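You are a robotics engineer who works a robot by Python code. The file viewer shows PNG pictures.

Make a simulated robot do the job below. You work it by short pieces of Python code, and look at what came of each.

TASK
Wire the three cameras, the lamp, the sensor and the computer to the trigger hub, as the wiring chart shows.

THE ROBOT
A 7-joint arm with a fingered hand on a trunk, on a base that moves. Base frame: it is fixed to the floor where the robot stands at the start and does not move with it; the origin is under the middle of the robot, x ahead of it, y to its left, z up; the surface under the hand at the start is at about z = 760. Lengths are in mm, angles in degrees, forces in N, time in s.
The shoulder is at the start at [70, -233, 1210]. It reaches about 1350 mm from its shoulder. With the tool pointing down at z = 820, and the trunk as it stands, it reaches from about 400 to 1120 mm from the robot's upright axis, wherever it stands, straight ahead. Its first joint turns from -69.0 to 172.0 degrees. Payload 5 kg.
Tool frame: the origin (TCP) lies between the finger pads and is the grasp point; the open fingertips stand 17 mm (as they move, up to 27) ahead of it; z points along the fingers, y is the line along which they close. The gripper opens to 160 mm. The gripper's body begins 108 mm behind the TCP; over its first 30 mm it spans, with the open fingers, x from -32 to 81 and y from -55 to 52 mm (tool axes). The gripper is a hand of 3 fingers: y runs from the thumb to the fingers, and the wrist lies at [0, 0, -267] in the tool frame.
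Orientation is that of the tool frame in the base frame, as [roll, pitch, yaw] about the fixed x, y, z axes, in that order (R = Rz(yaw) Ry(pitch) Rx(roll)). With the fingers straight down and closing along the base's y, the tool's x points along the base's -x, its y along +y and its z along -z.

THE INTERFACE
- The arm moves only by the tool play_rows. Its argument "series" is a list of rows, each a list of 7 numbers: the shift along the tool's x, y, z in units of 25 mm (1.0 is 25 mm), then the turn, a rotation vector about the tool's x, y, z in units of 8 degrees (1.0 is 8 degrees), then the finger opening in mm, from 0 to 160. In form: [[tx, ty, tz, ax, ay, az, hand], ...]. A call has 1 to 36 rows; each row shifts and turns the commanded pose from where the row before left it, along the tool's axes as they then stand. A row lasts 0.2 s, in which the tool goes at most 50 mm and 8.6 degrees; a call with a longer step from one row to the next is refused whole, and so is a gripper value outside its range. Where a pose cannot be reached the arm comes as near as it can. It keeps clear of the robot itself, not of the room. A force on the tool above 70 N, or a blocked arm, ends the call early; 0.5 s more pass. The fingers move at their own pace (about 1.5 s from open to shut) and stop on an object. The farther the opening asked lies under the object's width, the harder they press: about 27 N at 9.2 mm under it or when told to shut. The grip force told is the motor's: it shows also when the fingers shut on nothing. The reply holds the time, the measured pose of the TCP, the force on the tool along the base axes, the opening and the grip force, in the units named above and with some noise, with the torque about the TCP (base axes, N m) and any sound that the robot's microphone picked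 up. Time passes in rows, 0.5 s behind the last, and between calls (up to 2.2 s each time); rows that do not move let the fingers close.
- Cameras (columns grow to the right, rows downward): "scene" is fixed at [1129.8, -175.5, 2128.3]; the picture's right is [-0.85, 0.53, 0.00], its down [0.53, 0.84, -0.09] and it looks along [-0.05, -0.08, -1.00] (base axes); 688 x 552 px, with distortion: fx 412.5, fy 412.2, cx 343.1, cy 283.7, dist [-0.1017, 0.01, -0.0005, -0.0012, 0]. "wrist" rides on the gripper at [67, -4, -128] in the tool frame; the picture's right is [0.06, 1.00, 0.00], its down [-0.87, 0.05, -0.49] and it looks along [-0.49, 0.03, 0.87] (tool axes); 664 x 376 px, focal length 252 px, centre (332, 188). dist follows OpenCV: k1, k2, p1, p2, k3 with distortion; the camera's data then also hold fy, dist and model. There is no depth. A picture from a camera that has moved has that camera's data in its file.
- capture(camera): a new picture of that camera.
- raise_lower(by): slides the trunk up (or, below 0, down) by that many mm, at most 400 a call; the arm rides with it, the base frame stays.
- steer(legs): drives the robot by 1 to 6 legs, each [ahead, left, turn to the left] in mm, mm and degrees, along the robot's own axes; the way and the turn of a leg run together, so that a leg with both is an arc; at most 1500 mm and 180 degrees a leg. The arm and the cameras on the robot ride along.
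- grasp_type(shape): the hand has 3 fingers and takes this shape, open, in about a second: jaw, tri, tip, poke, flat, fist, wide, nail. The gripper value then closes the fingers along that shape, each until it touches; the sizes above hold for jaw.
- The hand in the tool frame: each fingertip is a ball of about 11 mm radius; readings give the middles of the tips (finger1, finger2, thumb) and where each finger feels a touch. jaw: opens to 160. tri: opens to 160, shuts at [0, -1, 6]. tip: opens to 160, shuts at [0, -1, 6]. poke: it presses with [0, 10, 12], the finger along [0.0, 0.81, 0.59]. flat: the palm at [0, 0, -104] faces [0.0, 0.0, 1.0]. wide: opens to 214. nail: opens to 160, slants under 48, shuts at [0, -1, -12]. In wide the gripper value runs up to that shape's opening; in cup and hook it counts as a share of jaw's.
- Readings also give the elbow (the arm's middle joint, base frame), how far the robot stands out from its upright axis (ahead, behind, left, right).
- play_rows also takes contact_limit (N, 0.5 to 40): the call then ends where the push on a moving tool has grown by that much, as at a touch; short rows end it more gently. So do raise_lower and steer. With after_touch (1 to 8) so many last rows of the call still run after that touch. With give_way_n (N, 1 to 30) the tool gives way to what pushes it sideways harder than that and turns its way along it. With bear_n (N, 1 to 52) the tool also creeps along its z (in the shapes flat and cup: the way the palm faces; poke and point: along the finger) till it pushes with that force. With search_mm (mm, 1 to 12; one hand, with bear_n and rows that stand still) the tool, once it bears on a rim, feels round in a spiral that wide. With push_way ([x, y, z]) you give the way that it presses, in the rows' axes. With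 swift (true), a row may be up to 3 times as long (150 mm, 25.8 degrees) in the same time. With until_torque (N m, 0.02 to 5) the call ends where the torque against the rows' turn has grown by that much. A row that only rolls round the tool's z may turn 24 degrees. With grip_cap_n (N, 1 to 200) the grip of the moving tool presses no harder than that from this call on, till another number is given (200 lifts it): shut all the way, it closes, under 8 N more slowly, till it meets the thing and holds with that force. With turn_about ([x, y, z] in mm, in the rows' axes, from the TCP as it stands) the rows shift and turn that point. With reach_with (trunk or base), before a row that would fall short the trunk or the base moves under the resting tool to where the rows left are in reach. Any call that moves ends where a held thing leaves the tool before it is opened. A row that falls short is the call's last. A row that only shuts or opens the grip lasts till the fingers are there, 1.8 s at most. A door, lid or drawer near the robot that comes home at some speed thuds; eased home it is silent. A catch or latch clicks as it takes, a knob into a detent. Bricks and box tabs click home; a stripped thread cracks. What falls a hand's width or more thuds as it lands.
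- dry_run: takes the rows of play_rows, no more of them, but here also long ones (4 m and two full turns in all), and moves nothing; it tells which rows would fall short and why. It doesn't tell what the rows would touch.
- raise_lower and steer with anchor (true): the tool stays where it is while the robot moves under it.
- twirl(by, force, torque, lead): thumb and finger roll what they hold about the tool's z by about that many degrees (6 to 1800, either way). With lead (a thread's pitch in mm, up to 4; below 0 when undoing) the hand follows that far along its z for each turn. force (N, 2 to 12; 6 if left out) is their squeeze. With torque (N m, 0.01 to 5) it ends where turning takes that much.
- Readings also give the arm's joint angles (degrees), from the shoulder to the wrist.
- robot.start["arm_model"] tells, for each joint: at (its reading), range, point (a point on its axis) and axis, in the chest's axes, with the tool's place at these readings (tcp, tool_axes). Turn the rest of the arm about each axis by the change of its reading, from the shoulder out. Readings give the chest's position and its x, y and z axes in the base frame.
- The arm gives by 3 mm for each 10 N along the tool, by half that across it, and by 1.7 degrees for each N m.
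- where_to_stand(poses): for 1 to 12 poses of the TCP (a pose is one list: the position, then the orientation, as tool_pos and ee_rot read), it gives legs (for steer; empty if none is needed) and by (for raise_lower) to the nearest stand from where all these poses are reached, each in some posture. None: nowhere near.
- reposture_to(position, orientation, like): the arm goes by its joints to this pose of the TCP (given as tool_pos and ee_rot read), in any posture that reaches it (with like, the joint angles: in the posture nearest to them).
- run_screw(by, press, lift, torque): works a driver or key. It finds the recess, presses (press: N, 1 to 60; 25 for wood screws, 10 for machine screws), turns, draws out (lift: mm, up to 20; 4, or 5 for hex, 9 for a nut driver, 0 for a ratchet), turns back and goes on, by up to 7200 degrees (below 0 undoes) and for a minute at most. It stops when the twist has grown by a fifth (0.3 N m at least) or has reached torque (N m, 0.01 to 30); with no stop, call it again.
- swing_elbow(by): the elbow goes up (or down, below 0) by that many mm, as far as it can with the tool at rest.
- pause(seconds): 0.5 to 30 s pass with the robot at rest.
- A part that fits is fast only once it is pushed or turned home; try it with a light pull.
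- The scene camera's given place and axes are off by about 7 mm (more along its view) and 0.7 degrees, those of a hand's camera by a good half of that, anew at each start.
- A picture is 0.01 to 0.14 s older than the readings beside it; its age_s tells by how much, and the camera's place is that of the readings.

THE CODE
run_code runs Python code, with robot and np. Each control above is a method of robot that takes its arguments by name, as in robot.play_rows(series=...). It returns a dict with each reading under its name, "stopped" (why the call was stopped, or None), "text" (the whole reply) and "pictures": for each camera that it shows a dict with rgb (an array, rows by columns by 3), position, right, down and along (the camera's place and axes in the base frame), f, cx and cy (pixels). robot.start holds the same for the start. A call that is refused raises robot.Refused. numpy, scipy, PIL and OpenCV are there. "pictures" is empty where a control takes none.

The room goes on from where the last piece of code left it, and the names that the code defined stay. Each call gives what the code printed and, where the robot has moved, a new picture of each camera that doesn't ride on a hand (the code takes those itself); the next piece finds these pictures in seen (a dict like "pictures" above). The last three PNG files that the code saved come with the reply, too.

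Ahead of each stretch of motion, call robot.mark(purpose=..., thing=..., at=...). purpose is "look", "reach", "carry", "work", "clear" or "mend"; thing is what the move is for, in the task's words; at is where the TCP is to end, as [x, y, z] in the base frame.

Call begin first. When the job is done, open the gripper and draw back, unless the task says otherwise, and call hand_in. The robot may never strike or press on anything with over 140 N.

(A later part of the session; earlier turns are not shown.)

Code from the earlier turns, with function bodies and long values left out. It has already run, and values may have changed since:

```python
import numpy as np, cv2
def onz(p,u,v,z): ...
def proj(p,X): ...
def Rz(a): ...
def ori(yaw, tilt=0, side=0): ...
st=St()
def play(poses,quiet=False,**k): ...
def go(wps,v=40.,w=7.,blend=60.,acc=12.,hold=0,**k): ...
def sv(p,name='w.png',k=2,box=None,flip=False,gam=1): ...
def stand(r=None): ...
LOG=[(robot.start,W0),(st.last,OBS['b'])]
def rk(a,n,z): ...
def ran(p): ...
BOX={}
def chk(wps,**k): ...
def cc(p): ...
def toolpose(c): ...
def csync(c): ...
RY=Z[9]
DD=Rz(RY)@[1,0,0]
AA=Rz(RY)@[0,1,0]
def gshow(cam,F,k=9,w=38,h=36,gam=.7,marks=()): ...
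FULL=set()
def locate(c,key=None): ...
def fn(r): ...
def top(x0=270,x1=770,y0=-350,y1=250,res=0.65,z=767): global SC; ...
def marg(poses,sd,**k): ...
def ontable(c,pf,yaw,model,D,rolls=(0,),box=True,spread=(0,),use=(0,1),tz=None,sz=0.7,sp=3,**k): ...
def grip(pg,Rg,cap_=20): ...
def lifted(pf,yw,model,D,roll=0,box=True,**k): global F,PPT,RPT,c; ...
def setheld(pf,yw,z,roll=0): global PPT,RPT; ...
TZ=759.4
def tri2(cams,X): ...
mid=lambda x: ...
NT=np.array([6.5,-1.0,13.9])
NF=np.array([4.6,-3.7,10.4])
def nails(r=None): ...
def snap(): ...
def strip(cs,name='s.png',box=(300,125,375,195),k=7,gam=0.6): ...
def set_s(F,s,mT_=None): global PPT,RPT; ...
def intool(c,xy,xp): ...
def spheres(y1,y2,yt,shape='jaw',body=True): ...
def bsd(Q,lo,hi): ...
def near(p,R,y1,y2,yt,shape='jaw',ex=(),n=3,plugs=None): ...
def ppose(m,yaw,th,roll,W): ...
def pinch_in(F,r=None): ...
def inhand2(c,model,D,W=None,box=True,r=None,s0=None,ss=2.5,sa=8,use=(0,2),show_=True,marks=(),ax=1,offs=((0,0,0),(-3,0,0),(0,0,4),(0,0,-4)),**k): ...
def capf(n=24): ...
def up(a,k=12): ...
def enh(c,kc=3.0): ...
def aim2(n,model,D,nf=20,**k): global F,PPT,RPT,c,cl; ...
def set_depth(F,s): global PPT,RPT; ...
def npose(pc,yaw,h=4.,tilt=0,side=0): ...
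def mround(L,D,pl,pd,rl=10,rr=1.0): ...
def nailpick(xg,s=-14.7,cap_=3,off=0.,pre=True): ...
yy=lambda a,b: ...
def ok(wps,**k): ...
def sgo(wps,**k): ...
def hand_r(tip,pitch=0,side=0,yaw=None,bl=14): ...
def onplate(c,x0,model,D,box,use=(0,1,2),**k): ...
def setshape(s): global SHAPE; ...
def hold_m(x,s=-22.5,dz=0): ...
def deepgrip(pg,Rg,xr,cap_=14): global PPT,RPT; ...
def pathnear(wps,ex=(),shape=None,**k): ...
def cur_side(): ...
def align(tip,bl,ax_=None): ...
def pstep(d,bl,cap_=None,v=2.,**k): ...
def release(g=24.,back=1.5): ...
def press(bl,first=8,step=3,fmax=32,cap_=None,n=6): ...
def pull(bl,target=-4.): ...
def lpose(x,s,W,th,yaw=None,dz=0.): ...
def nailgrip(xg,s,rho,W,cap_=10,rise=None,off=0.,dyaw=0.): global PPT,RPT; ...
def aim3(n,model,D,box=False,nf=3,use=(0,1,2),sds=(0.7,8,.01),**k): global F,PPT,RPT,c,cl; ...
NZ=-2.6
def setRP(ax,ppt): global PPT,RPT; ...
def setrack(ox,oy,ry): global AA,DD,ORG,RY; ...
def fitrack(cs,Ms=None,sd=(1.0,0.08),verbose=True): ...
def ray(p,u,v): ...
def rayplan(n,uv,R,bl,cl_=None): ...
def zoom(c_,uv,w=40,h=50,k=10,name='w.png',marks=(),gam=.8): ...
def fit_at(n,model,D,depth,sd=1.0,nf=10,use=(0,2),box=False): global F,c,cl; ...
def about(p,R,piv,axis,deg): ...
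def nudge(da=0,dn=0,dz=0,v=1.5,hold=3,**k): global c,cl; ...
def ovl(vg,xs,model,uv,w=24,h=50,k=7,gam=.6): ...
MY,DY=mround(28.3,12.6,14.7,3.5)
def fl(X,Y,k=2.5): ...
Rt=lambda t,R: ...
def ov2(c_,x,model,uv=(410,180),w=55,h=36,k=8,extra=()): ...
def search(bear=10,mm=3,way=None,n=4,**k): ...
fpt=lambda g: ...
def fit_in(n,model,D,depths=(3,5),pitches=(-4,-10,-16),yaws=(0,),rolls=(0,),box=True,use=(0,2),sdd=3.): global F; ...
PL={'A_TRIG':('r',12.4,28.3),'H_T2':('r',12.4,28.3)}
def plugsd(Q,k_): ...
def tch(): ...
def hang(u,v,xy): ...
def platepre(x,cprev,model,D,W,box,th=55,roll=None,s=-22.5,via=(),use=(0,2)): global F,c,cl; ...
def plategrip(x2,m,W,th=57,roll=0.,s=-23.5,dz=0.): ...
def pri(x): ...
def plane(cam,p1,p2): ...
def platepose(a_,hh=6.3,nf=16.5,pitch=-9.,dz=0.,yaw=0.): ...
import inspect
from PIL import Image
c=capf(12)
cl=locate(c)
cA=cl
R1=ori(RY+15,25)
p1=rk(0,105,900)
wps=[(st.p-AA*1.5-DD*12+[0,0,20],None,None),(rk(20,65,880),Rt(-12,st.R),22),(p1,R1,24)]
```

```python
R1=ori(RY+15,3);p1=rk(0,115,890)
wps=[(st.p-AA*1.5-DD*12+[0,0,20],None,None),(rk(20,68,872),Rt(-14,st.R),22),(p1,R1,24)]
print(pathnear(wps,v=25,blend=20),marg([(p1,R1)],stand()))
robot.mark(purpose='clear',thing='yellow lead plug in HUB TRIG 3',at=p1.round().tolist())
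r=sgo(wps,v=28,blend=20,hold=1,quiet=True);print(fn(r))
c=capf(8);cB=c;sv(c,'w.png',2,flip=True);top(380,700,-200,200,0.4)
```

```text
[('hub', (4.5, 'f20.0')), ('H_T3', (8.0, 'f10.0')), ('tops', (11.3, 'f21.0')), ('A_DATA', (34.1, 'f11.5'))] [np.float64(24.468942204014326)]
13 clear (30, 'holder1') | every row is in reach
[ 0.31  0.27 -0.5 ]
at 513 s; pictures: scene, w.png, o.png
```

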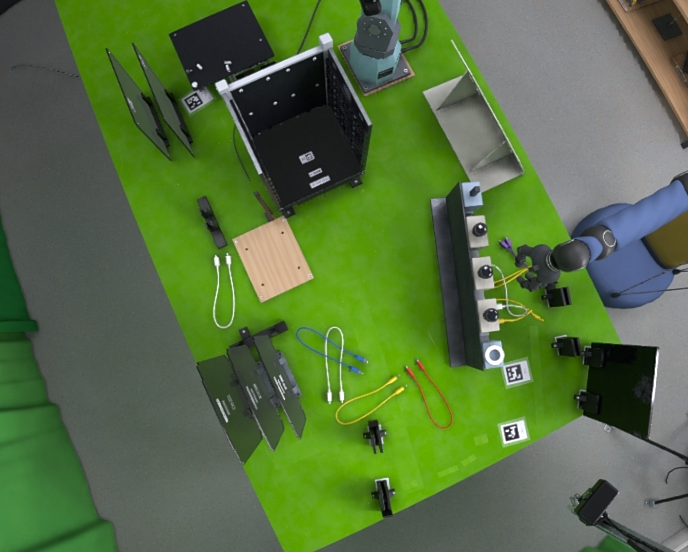

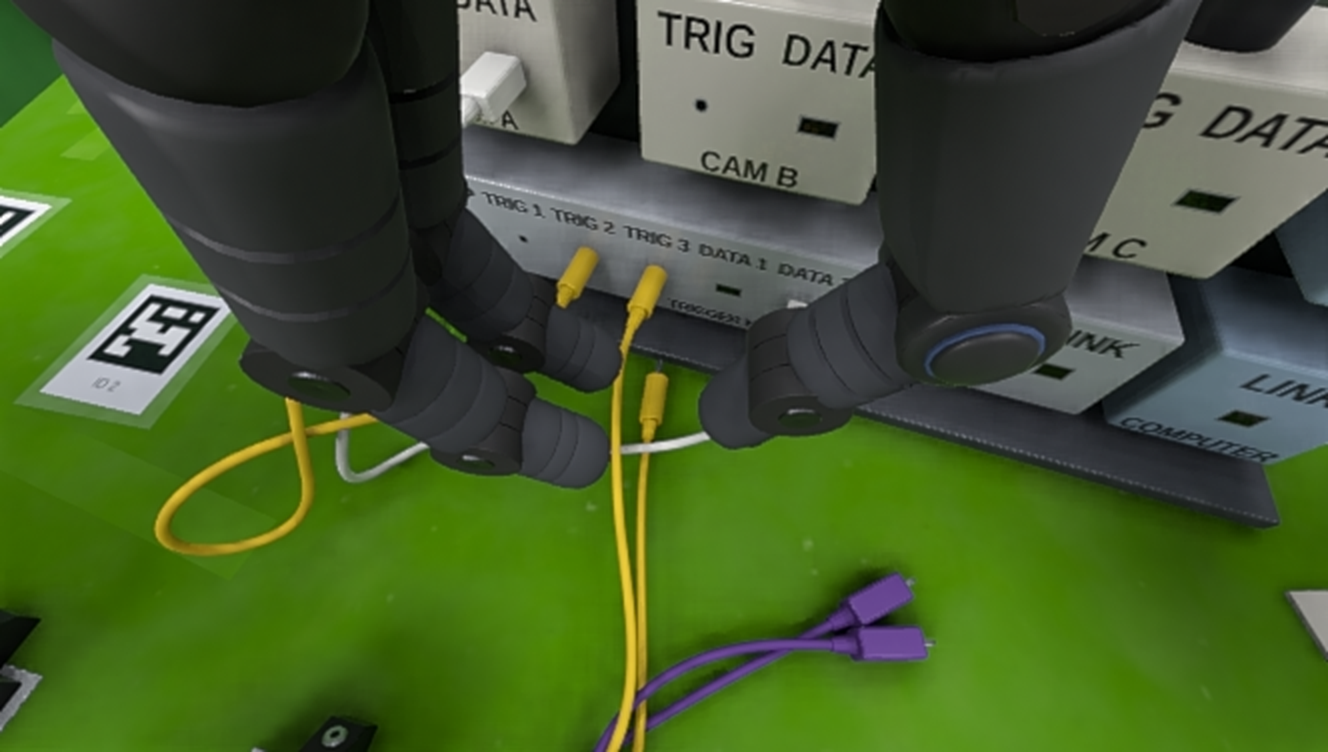

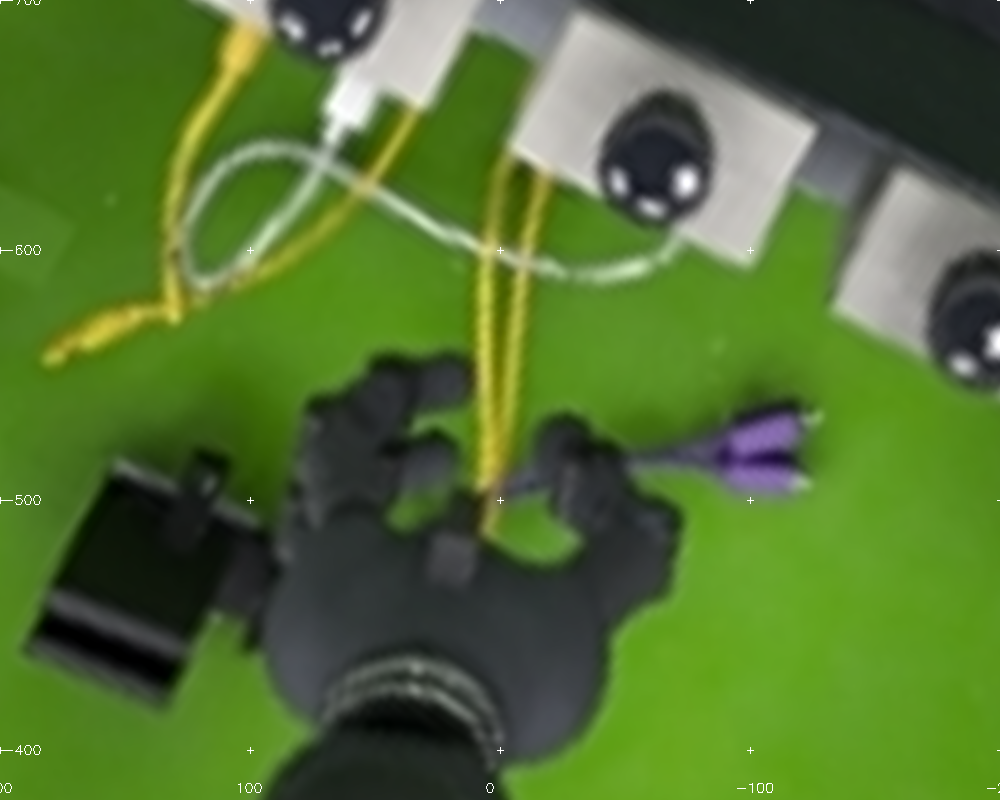

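```python
cBl=locate(cB);vA,vB=cc(cA),cc(cBl)
f2=lambda X,Y:fl(X,Y,2.)
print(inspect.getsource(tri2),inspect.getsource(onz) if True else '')
pf=np.array(onz(vB,*f2(657,377),TZ+6.3));pr=np.array(onz(vB,*f2(651,422),TZ+6.3));yw=np.degrees(np.arctan2(*(pf-pr)[1::-1]));print(pf,pr,yw,ran(pf))
p0,R0=st.p.copy(),st.R.copy()
F=ontable(cA,pf,yw,MY,DY,box=False,spread=(-2,0,2),use=(0,2));xA=F['x'].copy();imA=gshow(vA,F)
F=ontable(cBl,pf,yw,MY,DY,box=False,spread=(-2,0,2),use=(0,2));xB=F['x'].copy()
print(ran(tri2([vA,vB],[mid(xA),mid(xB)])),ran(mid(xA)),ran(mid(xB)))
Image.fromarray(imA).save('g.png')
# cords: intersect rays of polylines
def poly3(v1,U1,v2,U2):
    U2=np.array([f2(*u) for u in U2]);t=np.linspace(0,len(U2)-1,200);D2=np.c_[np.interp(t,range(len(U2)),U2[:,0]),np.interp(t,range(len(U2)),U2[:,1])];out=[]
    for u in U1:
        o,d=ray(v1,*f2(*u));L=np.linspace(40,420,760);P=o+L[:,None]*d;q=proj(v2,P);e=np.linalg.norm(q[:,None]-D2[None],axis=2).min(1);i=e.argmin();out.append(np.r_[ran(P[i]),e[i]].round(1))
    return np.array(out)
print('white',poly3(vA,[(938,400),(925,460),(900,520),(870,585),(820,665),(760,745)],vB,[(800,415),(705,437),(660,446),(620,450),(520,450),(420,450),(360,478)]))
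print('T3 leg',poly3(vA,[(690,462),(780,490),(900,520),(1050,565),(1300,625)],vB,[(632,330),(620,370),(616,440),(620,530),(630,620),(628,700),(612,750)]))
```

```text
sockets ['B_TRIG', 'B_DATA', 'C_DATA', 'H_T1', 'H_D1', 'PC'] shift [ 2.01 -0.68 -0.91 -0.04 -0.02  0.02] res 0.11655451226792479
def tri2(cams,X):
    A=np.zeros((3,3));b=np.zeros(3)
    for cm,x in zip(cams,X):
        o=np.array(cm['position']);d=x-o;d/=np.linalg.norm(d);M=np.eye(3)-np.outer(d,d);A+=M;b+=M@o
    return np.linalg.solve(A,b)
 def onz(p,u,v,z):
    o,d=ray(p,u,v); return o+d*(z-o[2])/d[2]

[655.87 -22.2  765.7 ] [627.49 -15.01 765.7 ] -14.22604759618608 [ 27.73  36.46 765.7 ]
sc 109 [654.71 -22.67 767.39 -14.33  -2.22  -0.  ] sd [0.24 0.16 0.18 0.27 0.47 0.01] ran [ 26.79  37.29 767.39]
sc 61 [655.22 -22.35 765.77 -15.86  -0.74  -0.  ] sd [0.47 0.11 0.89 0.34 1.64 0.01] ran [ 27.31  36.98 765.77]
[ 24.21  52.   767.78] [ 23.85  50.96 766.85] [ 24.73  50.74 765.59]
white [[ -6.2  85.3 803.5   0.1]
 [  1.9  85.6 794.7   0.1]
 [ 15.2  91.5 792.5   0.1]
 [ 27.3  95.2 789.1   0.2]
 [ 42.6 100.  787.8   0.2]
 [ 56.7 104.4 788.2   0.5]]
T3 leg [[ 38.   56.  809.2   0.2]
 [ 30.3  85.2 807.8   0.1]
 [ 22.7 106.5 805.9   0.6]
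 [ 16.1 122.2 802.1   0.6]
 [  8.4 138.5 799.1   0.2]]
at 513 s; pictures: f.png, g.png
```

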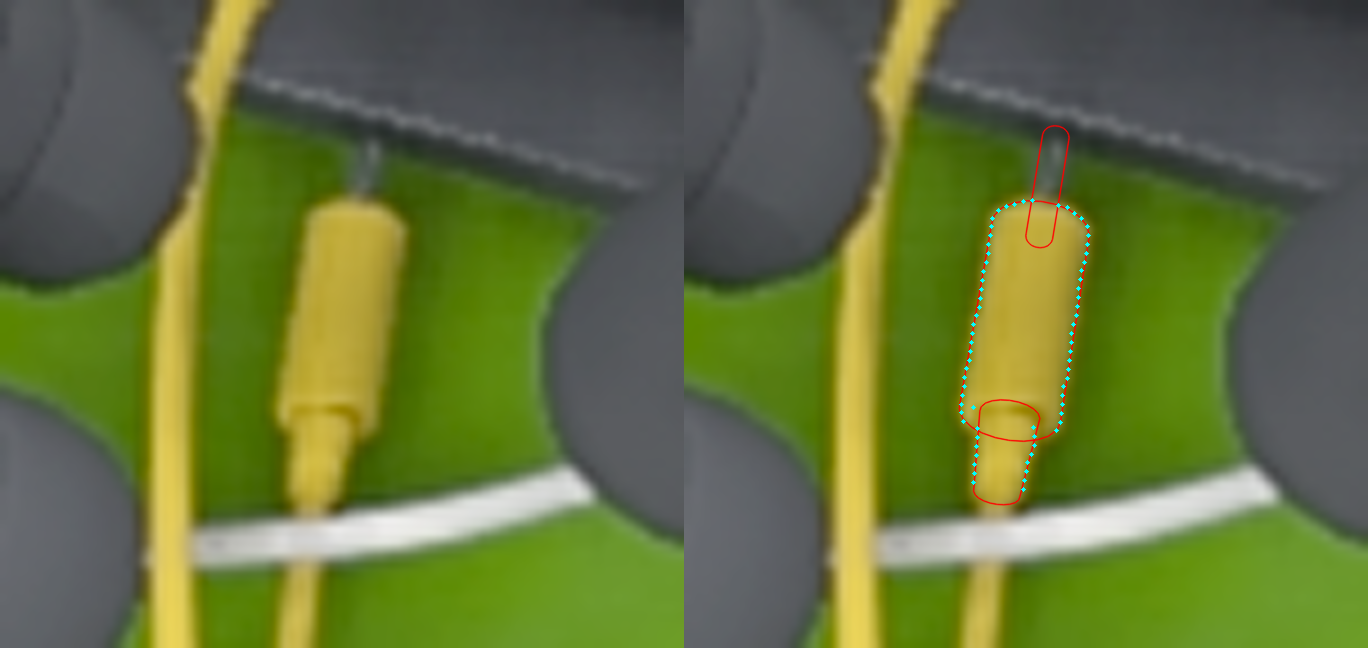

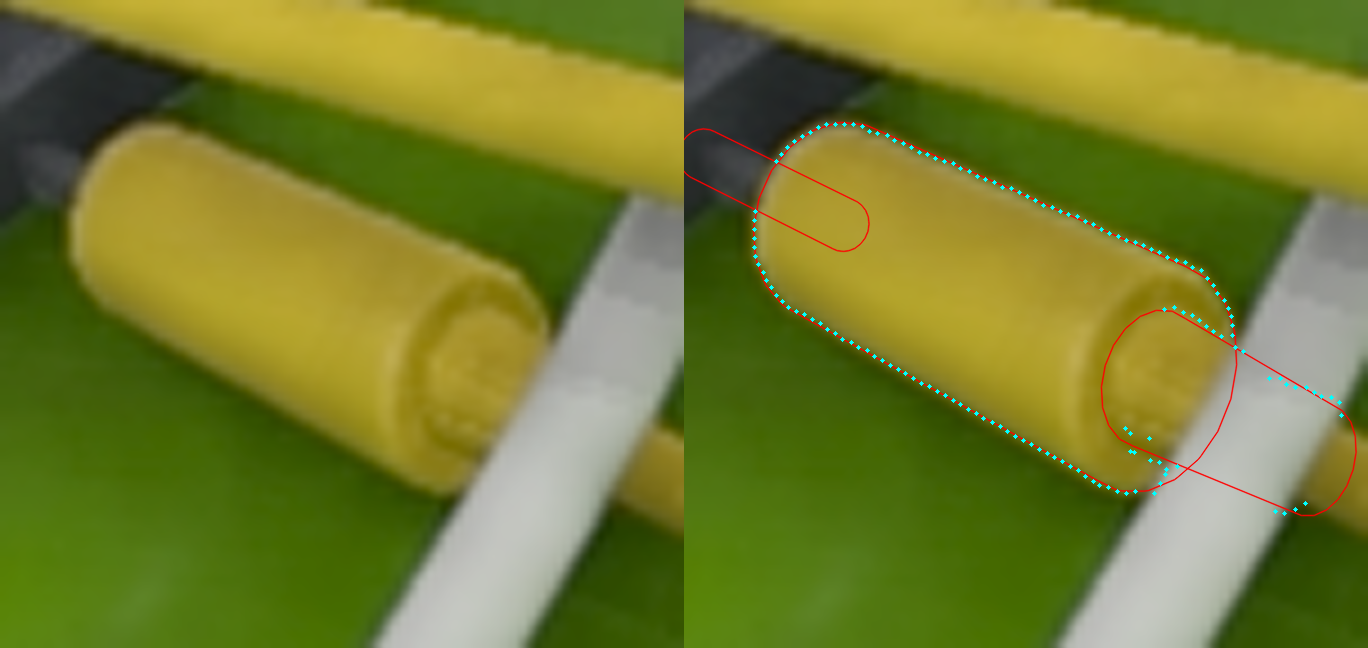

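```python
xg=xA.copy();xg[:2]=(xA[:2]+xB[:2])/2;xg[2]=TZ+6.3;xg[3]=-15;xg[4]=0
for s in (-22,-24,-26):
  for dy in (0,6,12,18):
    pc_=xg[:3]+Rz(xg[3])@[s,0.8,0];pg,Rg=npose(pc_,xg[3]+dy,h=-0.8);g=21.6
    print(s,dy,near(pg,Rg,g/2+10.5,g/2+10.5,-g/2-11,'nail',n=4),near(pg+[0,0,5],Rg,15,15,-15,'nail',n=2))
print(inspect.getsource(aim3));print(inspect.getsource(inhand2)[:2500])
```

```text
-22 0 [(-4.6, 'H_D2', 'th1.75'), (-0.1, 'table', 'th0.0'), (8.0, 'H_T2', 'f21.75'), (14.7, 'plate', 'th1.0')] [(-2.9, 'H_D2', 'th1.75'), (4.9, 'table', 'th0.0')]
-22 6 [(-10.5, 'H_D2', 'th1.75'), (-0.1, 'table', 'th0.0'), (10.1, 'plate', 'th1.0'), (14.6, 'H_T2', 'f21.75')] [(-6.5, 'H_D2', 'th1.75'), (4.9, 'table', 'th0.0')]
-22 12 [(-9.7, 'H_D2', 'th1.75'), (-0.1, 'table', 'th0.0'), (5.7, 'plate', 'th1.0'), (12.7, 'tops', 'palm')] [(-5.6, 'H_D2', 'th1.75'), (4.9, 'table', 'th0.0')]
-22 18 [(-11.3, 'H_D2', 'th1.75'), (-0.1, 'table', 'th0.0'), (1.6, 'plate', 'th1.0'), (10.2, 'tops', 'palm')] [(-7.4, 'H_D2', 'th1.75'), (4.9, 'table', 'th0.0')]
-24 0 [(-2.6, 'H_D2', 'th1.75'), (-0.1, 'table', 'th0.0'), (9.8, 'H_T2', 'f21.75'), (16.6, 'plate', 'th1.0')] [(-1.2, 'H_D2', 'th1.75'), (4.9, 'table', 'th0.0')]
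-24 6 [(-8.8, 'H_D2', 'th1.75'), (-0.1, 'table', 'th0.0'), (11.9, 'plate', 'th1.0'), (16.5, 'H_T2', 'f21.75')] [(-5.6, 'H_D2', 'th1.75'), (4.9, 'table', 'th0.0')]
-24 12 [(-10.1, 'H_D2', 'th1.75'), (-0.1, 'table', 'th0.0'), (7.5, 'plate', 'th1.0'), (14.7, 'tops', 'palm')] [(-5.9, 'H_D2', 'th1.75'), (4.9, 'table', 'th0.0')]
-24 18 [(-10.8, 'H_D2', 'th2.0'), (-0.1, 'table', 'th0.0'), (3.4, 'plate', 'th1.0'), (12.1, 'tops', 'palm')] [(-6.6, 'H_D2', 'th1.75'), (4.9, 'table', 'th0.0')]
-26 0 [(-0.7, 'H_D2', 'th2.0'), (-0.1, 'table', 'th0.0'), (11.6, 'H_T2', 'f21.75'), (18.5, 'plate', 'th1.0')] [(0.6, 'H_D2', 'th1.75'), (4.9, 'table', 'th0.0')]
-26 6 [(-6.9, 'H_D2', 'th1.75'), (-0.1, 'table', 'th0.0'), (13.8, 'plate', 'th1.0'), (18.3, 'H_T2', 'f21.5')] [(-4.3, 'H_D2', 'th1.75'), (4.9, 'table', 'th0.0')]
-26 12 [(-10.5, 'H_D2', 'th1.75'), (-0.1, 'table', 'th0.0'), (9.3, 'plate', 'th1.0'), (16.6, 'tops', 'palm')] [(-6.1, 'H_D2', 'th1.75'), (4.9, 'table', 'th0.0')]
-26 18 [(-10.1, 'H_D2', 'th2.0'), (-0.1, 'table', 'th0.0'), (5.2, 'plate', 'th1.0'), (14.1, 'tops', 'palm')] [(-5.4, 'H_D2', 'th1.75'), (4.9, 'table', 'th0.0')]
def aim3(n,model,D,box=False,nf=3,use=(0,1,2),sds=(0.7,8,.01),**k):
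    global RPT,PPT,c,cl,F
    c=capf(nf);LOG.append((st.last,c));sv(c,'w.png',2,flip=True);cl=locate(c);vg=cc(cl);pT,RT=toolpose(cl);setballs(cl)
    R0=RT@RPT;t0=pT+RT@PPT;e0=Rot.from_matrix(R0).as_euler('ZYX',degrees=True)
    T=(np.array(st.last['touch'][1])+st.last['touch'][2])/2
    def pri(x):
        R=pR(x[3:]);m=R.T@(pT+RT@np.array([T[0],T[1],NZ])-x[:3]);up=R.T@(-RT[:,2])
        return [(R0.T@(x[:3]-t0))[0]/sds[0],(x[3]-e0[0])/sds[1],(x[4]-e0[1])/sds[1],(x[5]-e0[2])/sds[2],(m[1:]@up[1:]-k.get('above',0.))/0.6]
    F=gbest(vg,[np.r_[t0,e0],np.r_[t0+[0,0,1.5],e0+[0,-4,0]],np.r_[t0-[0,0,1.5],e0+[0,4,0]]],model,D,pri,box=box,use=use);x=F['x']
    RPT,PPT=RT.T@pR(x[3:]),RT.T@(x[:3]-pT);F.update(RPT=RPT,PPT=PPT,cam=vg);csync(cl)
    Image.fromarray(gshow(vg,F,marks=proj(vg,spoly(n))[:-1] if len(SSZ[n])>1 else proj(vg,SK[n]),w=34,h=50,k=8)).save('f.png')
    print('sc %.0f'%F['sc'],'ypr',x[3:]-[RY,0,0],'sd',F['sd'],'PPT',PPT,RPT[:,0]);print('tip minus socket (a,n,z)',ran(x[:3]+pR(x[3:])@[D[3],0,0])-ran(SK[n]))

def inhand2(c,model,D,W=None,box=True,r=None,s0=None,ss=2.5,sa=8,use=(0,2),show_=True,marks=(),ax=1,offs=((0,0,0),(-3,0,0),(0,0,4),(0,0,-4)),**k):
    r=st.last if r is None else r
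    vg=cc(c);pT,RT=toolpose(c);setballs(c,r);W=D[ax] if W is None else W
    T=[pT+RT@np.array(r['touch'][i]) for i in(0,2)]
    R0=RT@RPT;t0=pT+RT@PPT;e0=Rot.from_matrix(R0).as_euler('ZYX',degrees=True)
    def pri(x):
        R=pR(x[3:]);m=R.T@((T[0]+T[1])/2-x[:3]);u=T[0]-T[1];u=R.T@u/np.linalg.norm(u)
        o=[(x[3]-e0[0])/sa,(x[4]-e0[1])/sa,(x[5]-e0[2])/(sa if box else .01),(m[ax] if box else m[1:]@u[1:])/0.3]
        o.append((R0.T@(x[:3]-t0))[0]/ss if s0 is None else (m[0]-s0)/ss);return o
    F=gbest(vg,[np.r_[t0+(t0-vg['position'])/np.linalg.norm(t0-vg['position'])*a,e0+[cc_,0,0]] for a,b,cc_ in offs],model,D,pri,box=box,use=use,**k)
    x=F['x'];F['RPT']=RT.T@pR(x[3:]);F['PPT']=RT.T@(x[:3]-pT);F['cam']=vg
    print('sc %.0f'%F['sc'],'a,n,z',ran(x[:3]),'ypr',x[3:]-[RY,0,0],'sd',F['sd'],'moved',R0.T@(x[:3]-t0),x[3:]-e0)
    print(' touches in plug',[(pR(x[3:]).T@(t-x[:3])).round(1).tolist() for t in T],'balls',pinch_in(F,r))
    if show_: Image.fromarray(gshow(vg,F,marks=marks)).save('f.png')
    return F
at 513 s; pictures: none, as the robot has not moved
```

```python
for nm,U,z in [('loose',[(645,470),(642,520),(641,570),(641,620),(641,680),(639,745)],2.5),('P1',[(845,645),(780,645),(720,655),(670,678),(640,700),(600,748)],8),('P2',[(840,620),(780,655),(720,688),(650,725)],2.5),('plugs',[(925,645),(858,643),(905,588),(852,612)],6)]:
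    print(nm,[ran(onz(vB,*f2(*u),TZ+z))[:2].round().tolist() for u in U])
print(ran(onz(vB,*f2(630,620),797)),ran(onz(vB,*f2(628,700),790)))
zoom(cB,f2(700,660),w=130,h=50,k=5,name='z.png')
print(NF,NT,NZ);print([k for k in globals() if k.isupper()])
for r_,c_ in LOG[-12:]: print(r_['time_s'],r_['shape'],r_['fingertips'],r_['finger_force'])
```

```text
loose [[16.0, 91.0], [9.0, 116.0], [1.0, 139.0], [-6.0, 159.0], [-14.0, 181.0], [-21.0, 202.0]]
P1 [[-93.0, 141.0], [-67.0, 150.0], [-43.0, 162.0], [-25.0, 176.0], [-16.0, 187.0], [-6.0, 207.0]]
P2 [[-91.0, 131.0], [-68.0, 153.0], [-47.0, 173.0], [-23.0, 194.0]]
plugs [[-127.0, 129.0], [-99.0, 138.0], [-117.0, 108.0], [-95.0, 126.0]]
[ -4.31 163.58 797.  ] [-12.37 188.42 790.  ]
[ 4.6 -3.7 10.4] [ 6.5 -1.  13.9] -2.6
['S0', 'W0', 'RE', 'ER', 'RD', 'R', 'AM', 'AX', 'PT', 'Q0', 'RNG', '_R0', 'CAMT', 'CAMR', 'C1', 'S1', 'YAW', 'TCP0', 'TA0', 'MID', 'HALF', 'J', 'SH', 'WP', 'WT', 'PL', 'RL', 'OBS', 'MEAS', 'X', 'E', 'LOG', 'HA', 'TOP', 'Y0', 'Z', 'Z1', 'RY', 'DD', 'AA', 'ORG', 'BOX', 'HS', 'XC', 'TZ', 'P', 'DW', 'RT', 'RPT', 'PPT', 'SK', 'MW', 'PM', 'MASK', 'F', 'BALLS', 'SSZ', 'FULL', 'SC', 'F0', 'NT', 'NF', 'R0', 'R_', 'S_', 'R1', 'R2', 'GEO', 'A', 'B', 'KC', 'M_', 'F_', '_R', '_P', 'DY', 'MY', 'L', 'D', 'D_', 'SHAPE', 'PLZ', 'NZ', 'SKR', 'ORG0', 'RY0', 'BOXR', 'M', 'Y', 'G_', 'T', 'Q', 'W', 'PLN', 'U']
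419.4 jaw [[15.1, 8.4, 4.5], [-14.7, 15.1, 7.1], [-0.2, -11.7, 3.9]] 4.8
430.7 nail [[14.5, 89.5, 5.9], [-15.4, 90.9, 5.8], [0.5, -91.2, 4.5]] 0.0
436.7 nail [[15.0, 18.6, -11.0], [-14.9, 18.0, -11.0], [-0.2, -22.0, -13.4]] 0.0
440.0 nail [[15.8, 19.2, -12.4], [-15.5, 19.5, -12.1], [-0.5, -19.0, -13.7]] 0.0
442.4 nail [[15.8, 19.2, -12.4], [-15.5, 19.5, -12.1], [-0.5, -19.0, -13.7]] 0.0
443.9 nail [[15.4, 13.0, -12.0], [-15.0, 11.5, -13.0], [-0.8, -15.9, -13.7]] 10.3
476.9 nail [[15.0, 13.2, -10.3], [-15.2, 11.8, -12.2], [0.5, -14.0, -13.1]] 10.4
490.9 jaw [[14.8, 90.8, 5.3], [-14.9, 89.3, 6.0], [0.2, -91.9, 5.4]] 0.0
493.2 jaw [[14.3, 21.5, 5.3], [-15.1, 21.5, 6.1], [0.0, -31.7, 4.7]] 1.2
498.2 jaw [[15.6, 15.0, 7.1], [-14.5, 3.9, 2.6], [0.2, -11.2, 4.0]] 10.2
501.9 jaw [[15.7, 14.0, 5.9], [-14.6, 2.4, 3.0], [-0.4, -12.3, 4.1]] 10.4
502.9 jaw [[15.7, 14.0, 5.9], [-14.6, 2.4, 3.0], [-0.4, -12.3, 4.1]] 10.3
at 513 s; pictures: z.png
```

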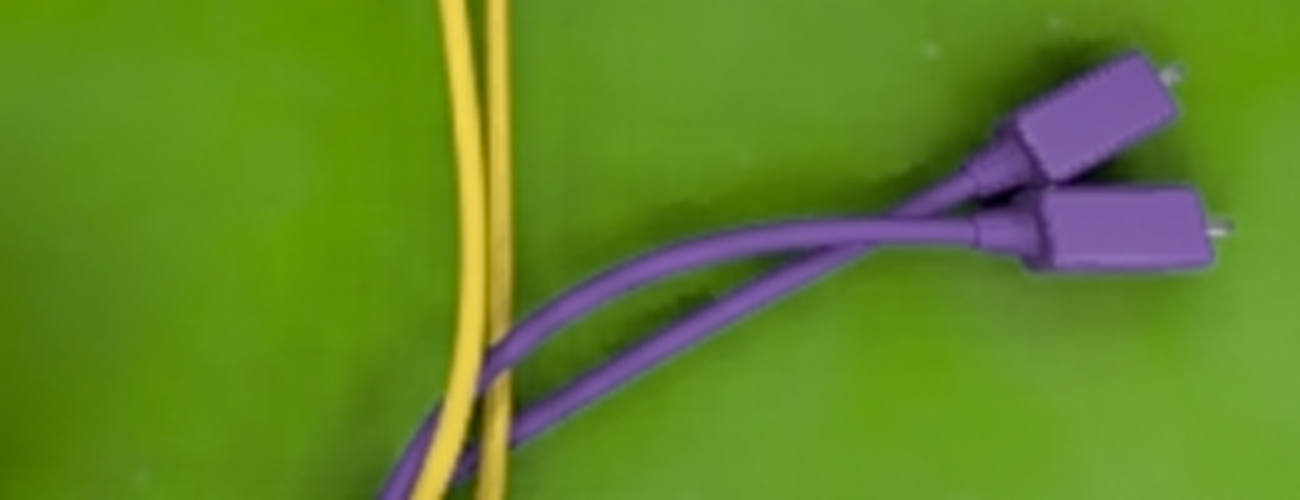

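```python
csync(cBl)
print(near(st.p,st.R,90.5,90.5,-91,'jaw',n=3))
yw=RY+18;pcord=rk(5.5,127,TZ);pg,Rg=npose(pcord,yw,h=0.3);lf=Rz(yw)@[0,1,0]
wps=[(pg-lf*44+[0,0,70],Rg,16),(pg-lf*42+[0,0,14],Rg,16),(pg+[0,0,10],Rg,16)]
print(ran(pg),marg([(pg,Rg),(pg-Rz(yw)@[70,0,0],Rg)],stand()));print(pathnear(wps,shape='nail',v=20,blend=10,g0=60))
print(near(pg-Rz(yw)@[70,0,0],Rg,12,12,-12,'nail',n=3))
```

```text
[(61.5, 'holder1', 'f11.0'), (77.8, 'A_DATA', 'f21.5'), (79.2, 'tops', 'th1.0')]
[  5.5 127.  759.1] [np.float64(30.0), np.float64(30.0)]
[('table', (11.0, 'th0.0')), ('holder1', (48.9, 'cam')), ('H_D2', (57.1, 'th1.75')), ('tops', (71.6, 'palm'))]
[(-10.5, 'holder1', 'f12.0'), (1.0, 'table', 'th0.0'), (126.8, 'H_D2', 'th2.0')]
at 513 s; pictures: none, as the robot has not moved
```

```python
pe,Re=npose(rk(-40,180,TZ),RY+25,h=3);print(near(pe,Re,12,12,-12,'nail',n=3),near(pe,Re,21,21,-21,'nail',n=2),near((pe+pg)/2,Re,12,12,-12,'nail',n=2))
robot.mark(purpose='reach',thing='yellow lead (cable of its loose plug)',at=pg.round().tolist())
setshape('nail');csync(cBl)
wps=[(rk(-25,118,850),Rg,30),(pg-lf*44+[0,0,55],Rg,16),(pg-lf*42+[0,0,14],Rg,16),(pg+[0,0,10],Rg,16)]
r=sgo(wps,v=12,acc=6,blend=12,hold=1,quiet=True);print(fn(r),r['fingertips'],r.get('touch'))
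c=capf(6);cl=locate(c);sv(c,'w.png',2,flip=True);print(ran(toolpose(cl)[0]))
```

```text
[(3.7, 'table', 'th0.0'), (18.3, 'holder1', 'f12.0'), (114.3, 'H_D2', 'th2.0')] [(3.7, 'table', 'th0.0'), (14.2, 'holder1', 'f12.0')] [(2.3, 'table', 'th0.0'), (18.0, 'holder1', 'f12.0')]
15 clear (53, 'holder1') | every row is in reach
[ 0.81  0.62 -0.8 ] [[15.5, 18.4, -11.6], [-14.7, 19.0, -12.7], [0.2, -20.6, -12.4]] None
sockets ['H_SENS'] shift [ 0.83  0.01  1.04  0.01  0.02 -0.01] res 0.008171332675971144
[  5.03 126.02 768.58]
at 517 s; pictures: scene, w.png
```

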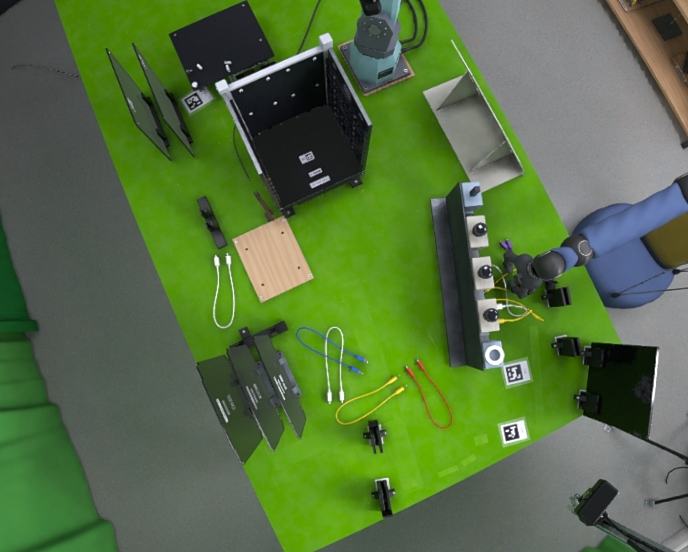

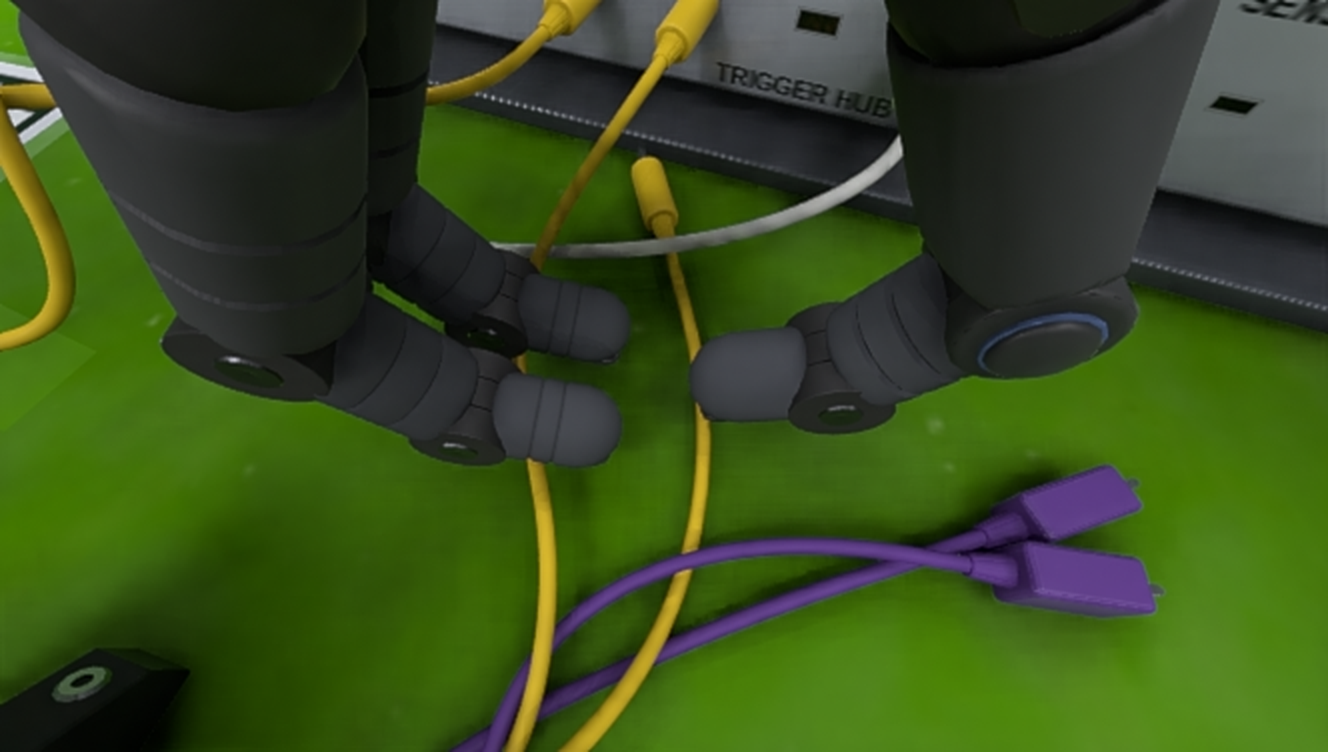

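```python
vg=cc(cl);csync(cl)
Pc=np.array([onz(vg,*f2(*u),TZ+2.7) for u in [(675,270),(690,320),(700,365),(704,430),(699,500)]]);print(np.array([ran(p) for p in Pc]).round(1))
loc=(Pc-st.p)@Rz(yw);yoff=np.interp(0,loc[::-1,0],loc[::-1,1]);print(loc.round(1),yoff)
pg2=np.r_[(st.p+lf*(yoff-0.8))[:2],TZ-0.9]
r=go([(pg2+[0,0,7],Rg,None),(pg2,Rg,None)],v=5,acc=4,blend=3,hold=2,quiet=True);print(fn(r),r.get('touch'),r['fingertips'])
r=play([(st.p,st.R,0.)],grip_cap_n=5,quiet=True);print(fn(r),r['finger_force'],r.get('touch'),r['fingertips'])
c=capf(4);sv(c,'w.png',2,flip=True)
```

```text
[[ 19.5  74.4 762.1]
 [  7.3  92.5 762.1]
 [ -1.5 107.5 762.1]
 [ -9.9 127.8 762.1]
 [-15.4 147.7 762.1]]
[[ 53.6  -2.2  -6.5]
 [ 32.5  -8.2  -6.5]
 [ 15.6 -11.9  -6.5]
 [ -6.3 -13.6  -6.5]
 [-26.9 -12.7  -6.5]] -13.156416695032416
[-0.07 -0.66  0.57] None [[15.5, 18.4, -11.6], [-15.2, 17.8, -12.0], [0.2, -20.6, -12.4]]
[0.13 0.05 0.84] 4.3 None [[15.0, 6.0, -11.0], [-14.8, 6.4, -10.5], [-0.7, -10.0, -12.2]]
at 520 s; pictures: scene, w.png
```

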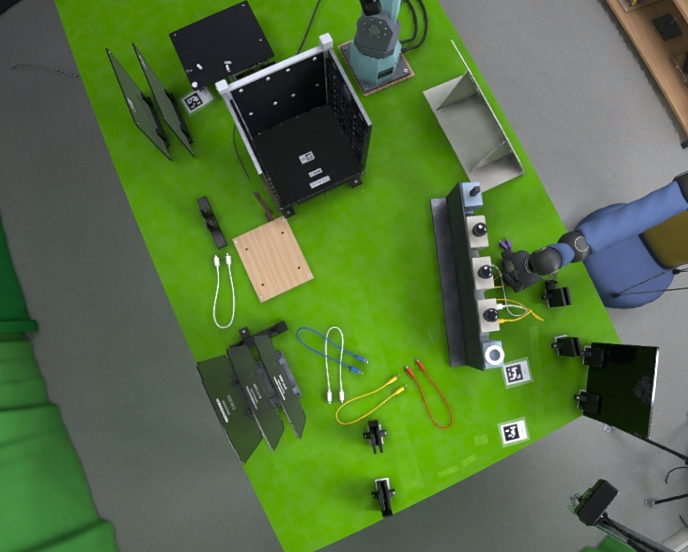

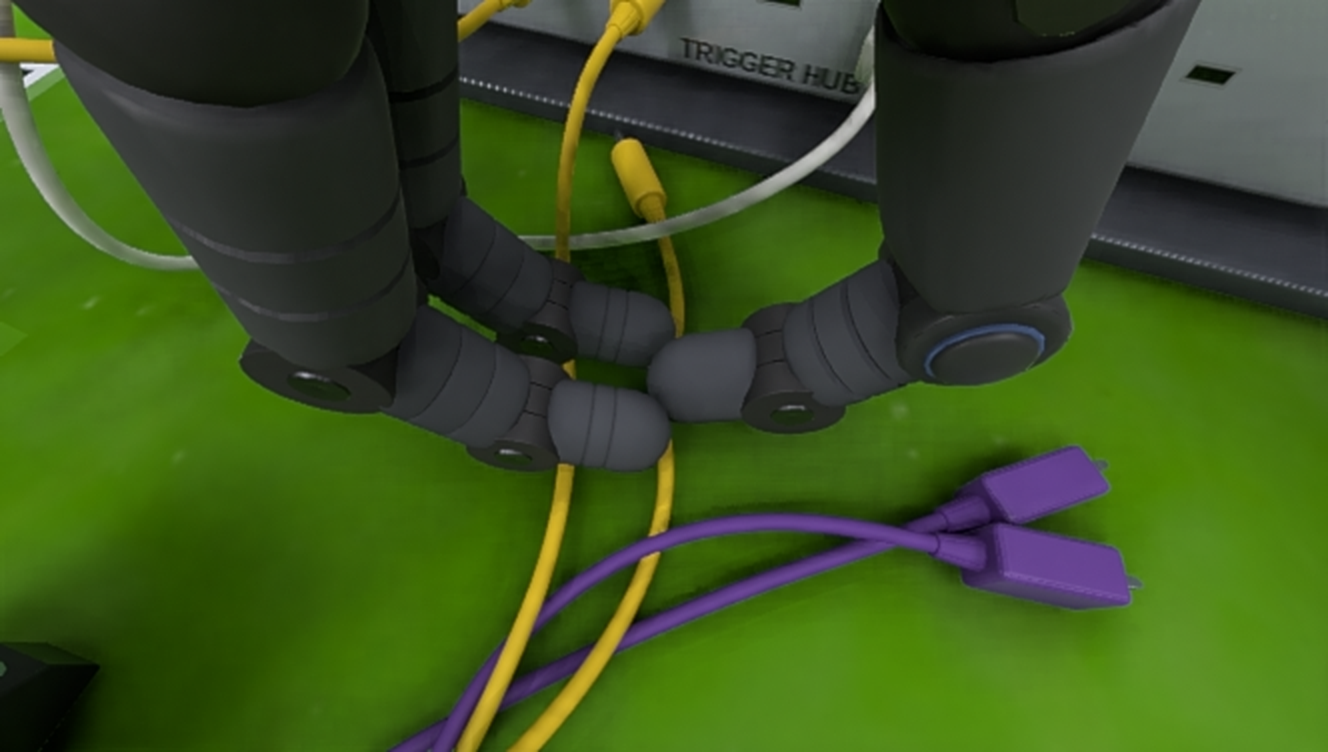

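```python
pe=rk(-45,178,st.p[2]+0.6);Re=ori(RY+24)
print(near(pe,Re,7,7,-10,'nail',n=3))
robot.mark(purpose='carry',thing='yellow lead: draw its loose plug out from under the white cord',at=pe.round().tolist())
r=go([(st.p+(pe-st.p)*0.5,None,None)],v=8,acc=4,hold=1,quiet=True);print(fn(r),r.get('touch'),r['fingertips'])
c=capf(3);sv(c,'w.png',2,flip=True)
```

```text
[(1.0, 'table', 'th0.0'), (25.2, 'holder1', 'f12.0'), (115.3, 'H_D2', 'th1.75')]
[-0.27 -1.03  1.8 ] None [[15.3, 5.1, -10.5], [-14.9, 5.3, -11.5], [0.4, -9.7, -12.3]]
at 522 s; pictures: scene, w.png
```

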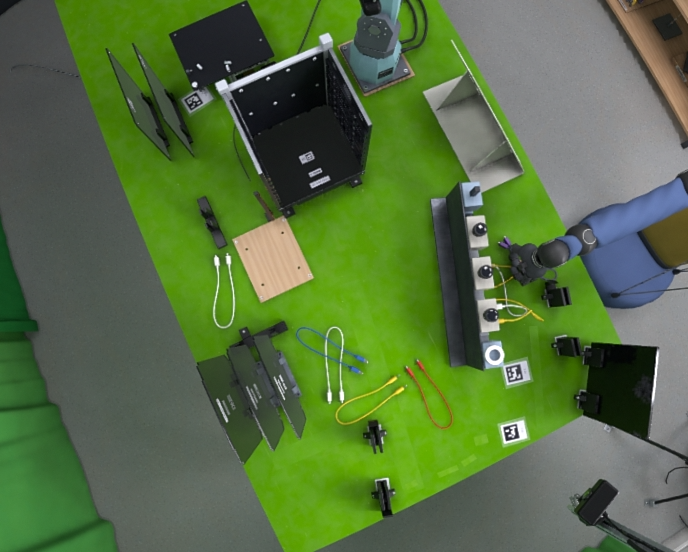

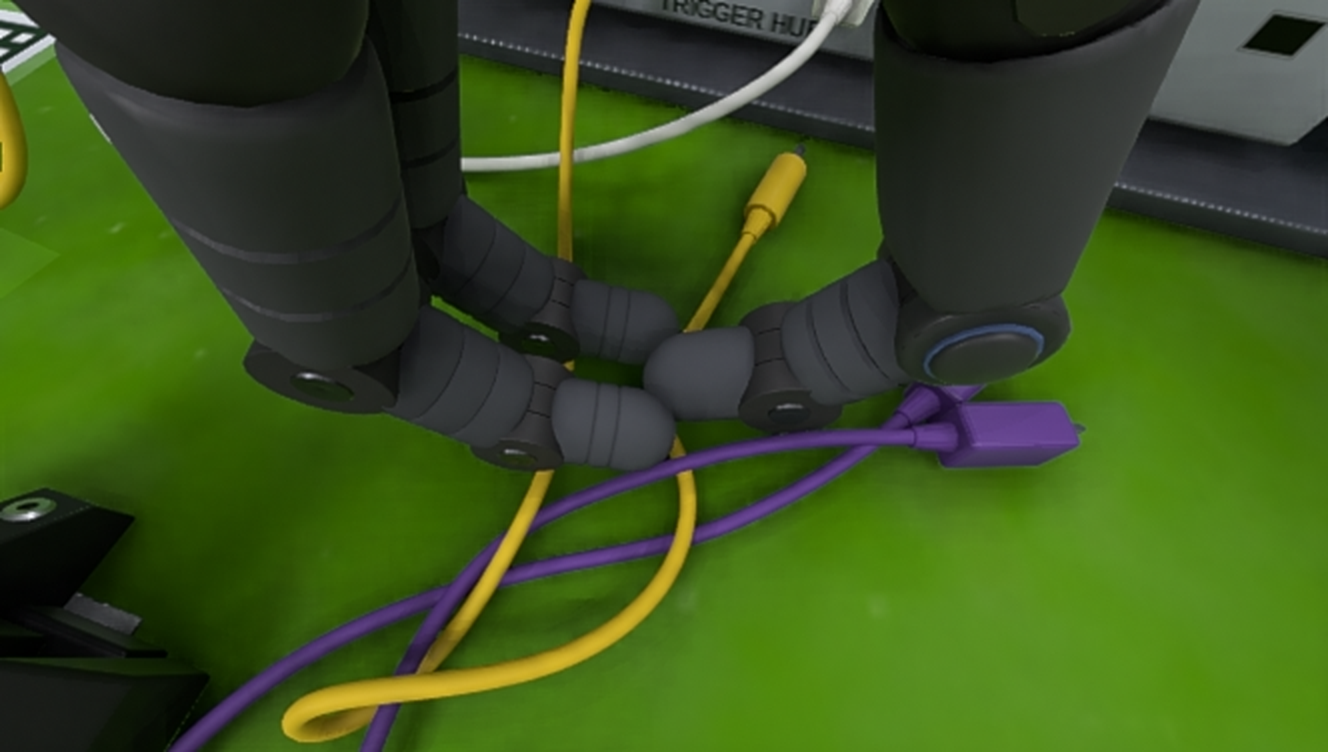

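```python
cl=locate(c);vg=cc(cl)
print([ran(onz(vg,*f2(*u),TZ+6.3)).round(1) for u in [(793,160),(763,217)]],ran(toolpose(cl)[0]))
print([ran(onz(vg,*f2(*u),z)).round(1) for u,z in [((820,30),808),((770,78),803),((680,128),795),((570,157),785)]])
top(380,700,-200,200,0.4)
```

```text
sockets [] shift [0. 0. 0. 0. 0. 0.] res None
[array([-40.2,  40.7, 765.7]), array([-37.9,  73.6, 765.7])] [-29.38 149.74 761.38]
[array([-37.7,  36.4, 808. ]), array([-28.8,  57.7, 803. ]), array([ -8.3,  78.8, 795. ]), array([ 23.9,  91.5, 785. ])]
at 522 s; pictures: o.png
```

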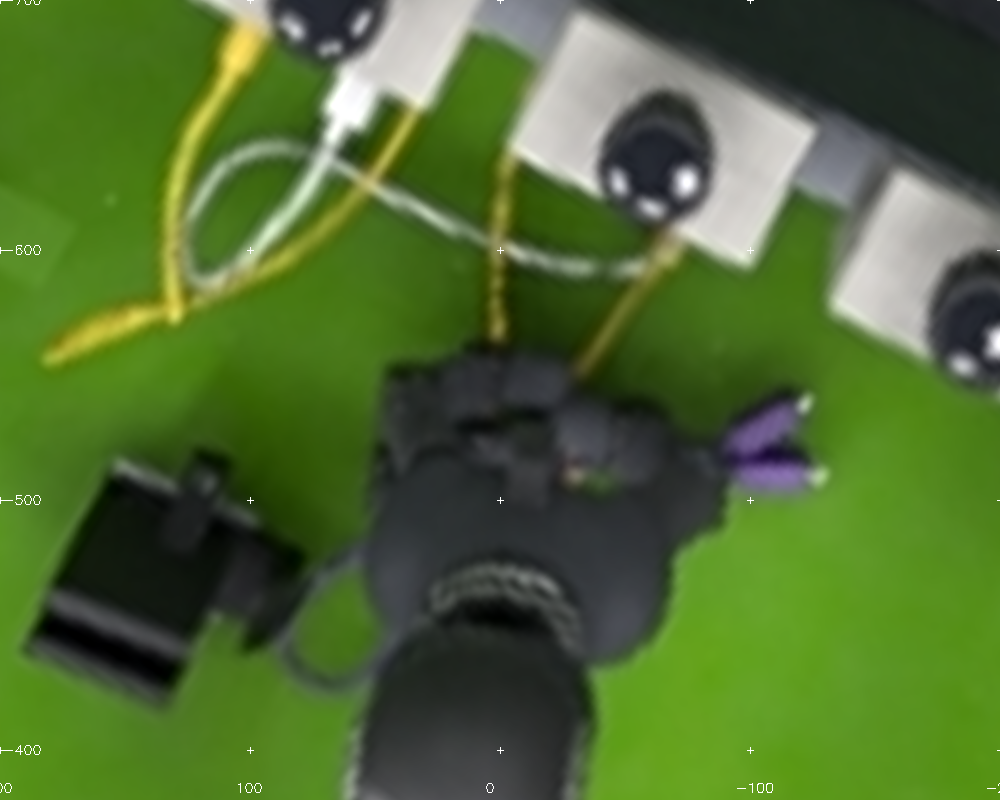

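```python
pe=st.p-AA*38+(-DD)*40
print(ran(pe),near(pe,st.R,7,7,-10,'nail',n=3))
robot.mark(purpose='carry',thing='yellow lead: draw its loose plug out from under the white cord',at=pe.round().tolist())
r=go([(pe,None,None)],v=8,acc=4,hold=1,quiet=True);print(fn(r),r.get('touch'),r['fingertips'])
c=capf(3);sv(c,'w.png',2,flip=True);top(330,700,-250,200,0.45)
```

```text
[-64.62 189.85 758.8 ] [(0.7, 'table', 'th0.0'), (39.8, 'holder1', 'f22.0'), (133.9, 'H_D2', 'palm')]
[ 0.36 -0.05  1.3 ] None [[15.1, 3.9, -12.1], [-14.9, 5.3, -11.5], [0.4, -8.2, -12.6]]
at 524 s; pictures: scene, w.png, o.png
```

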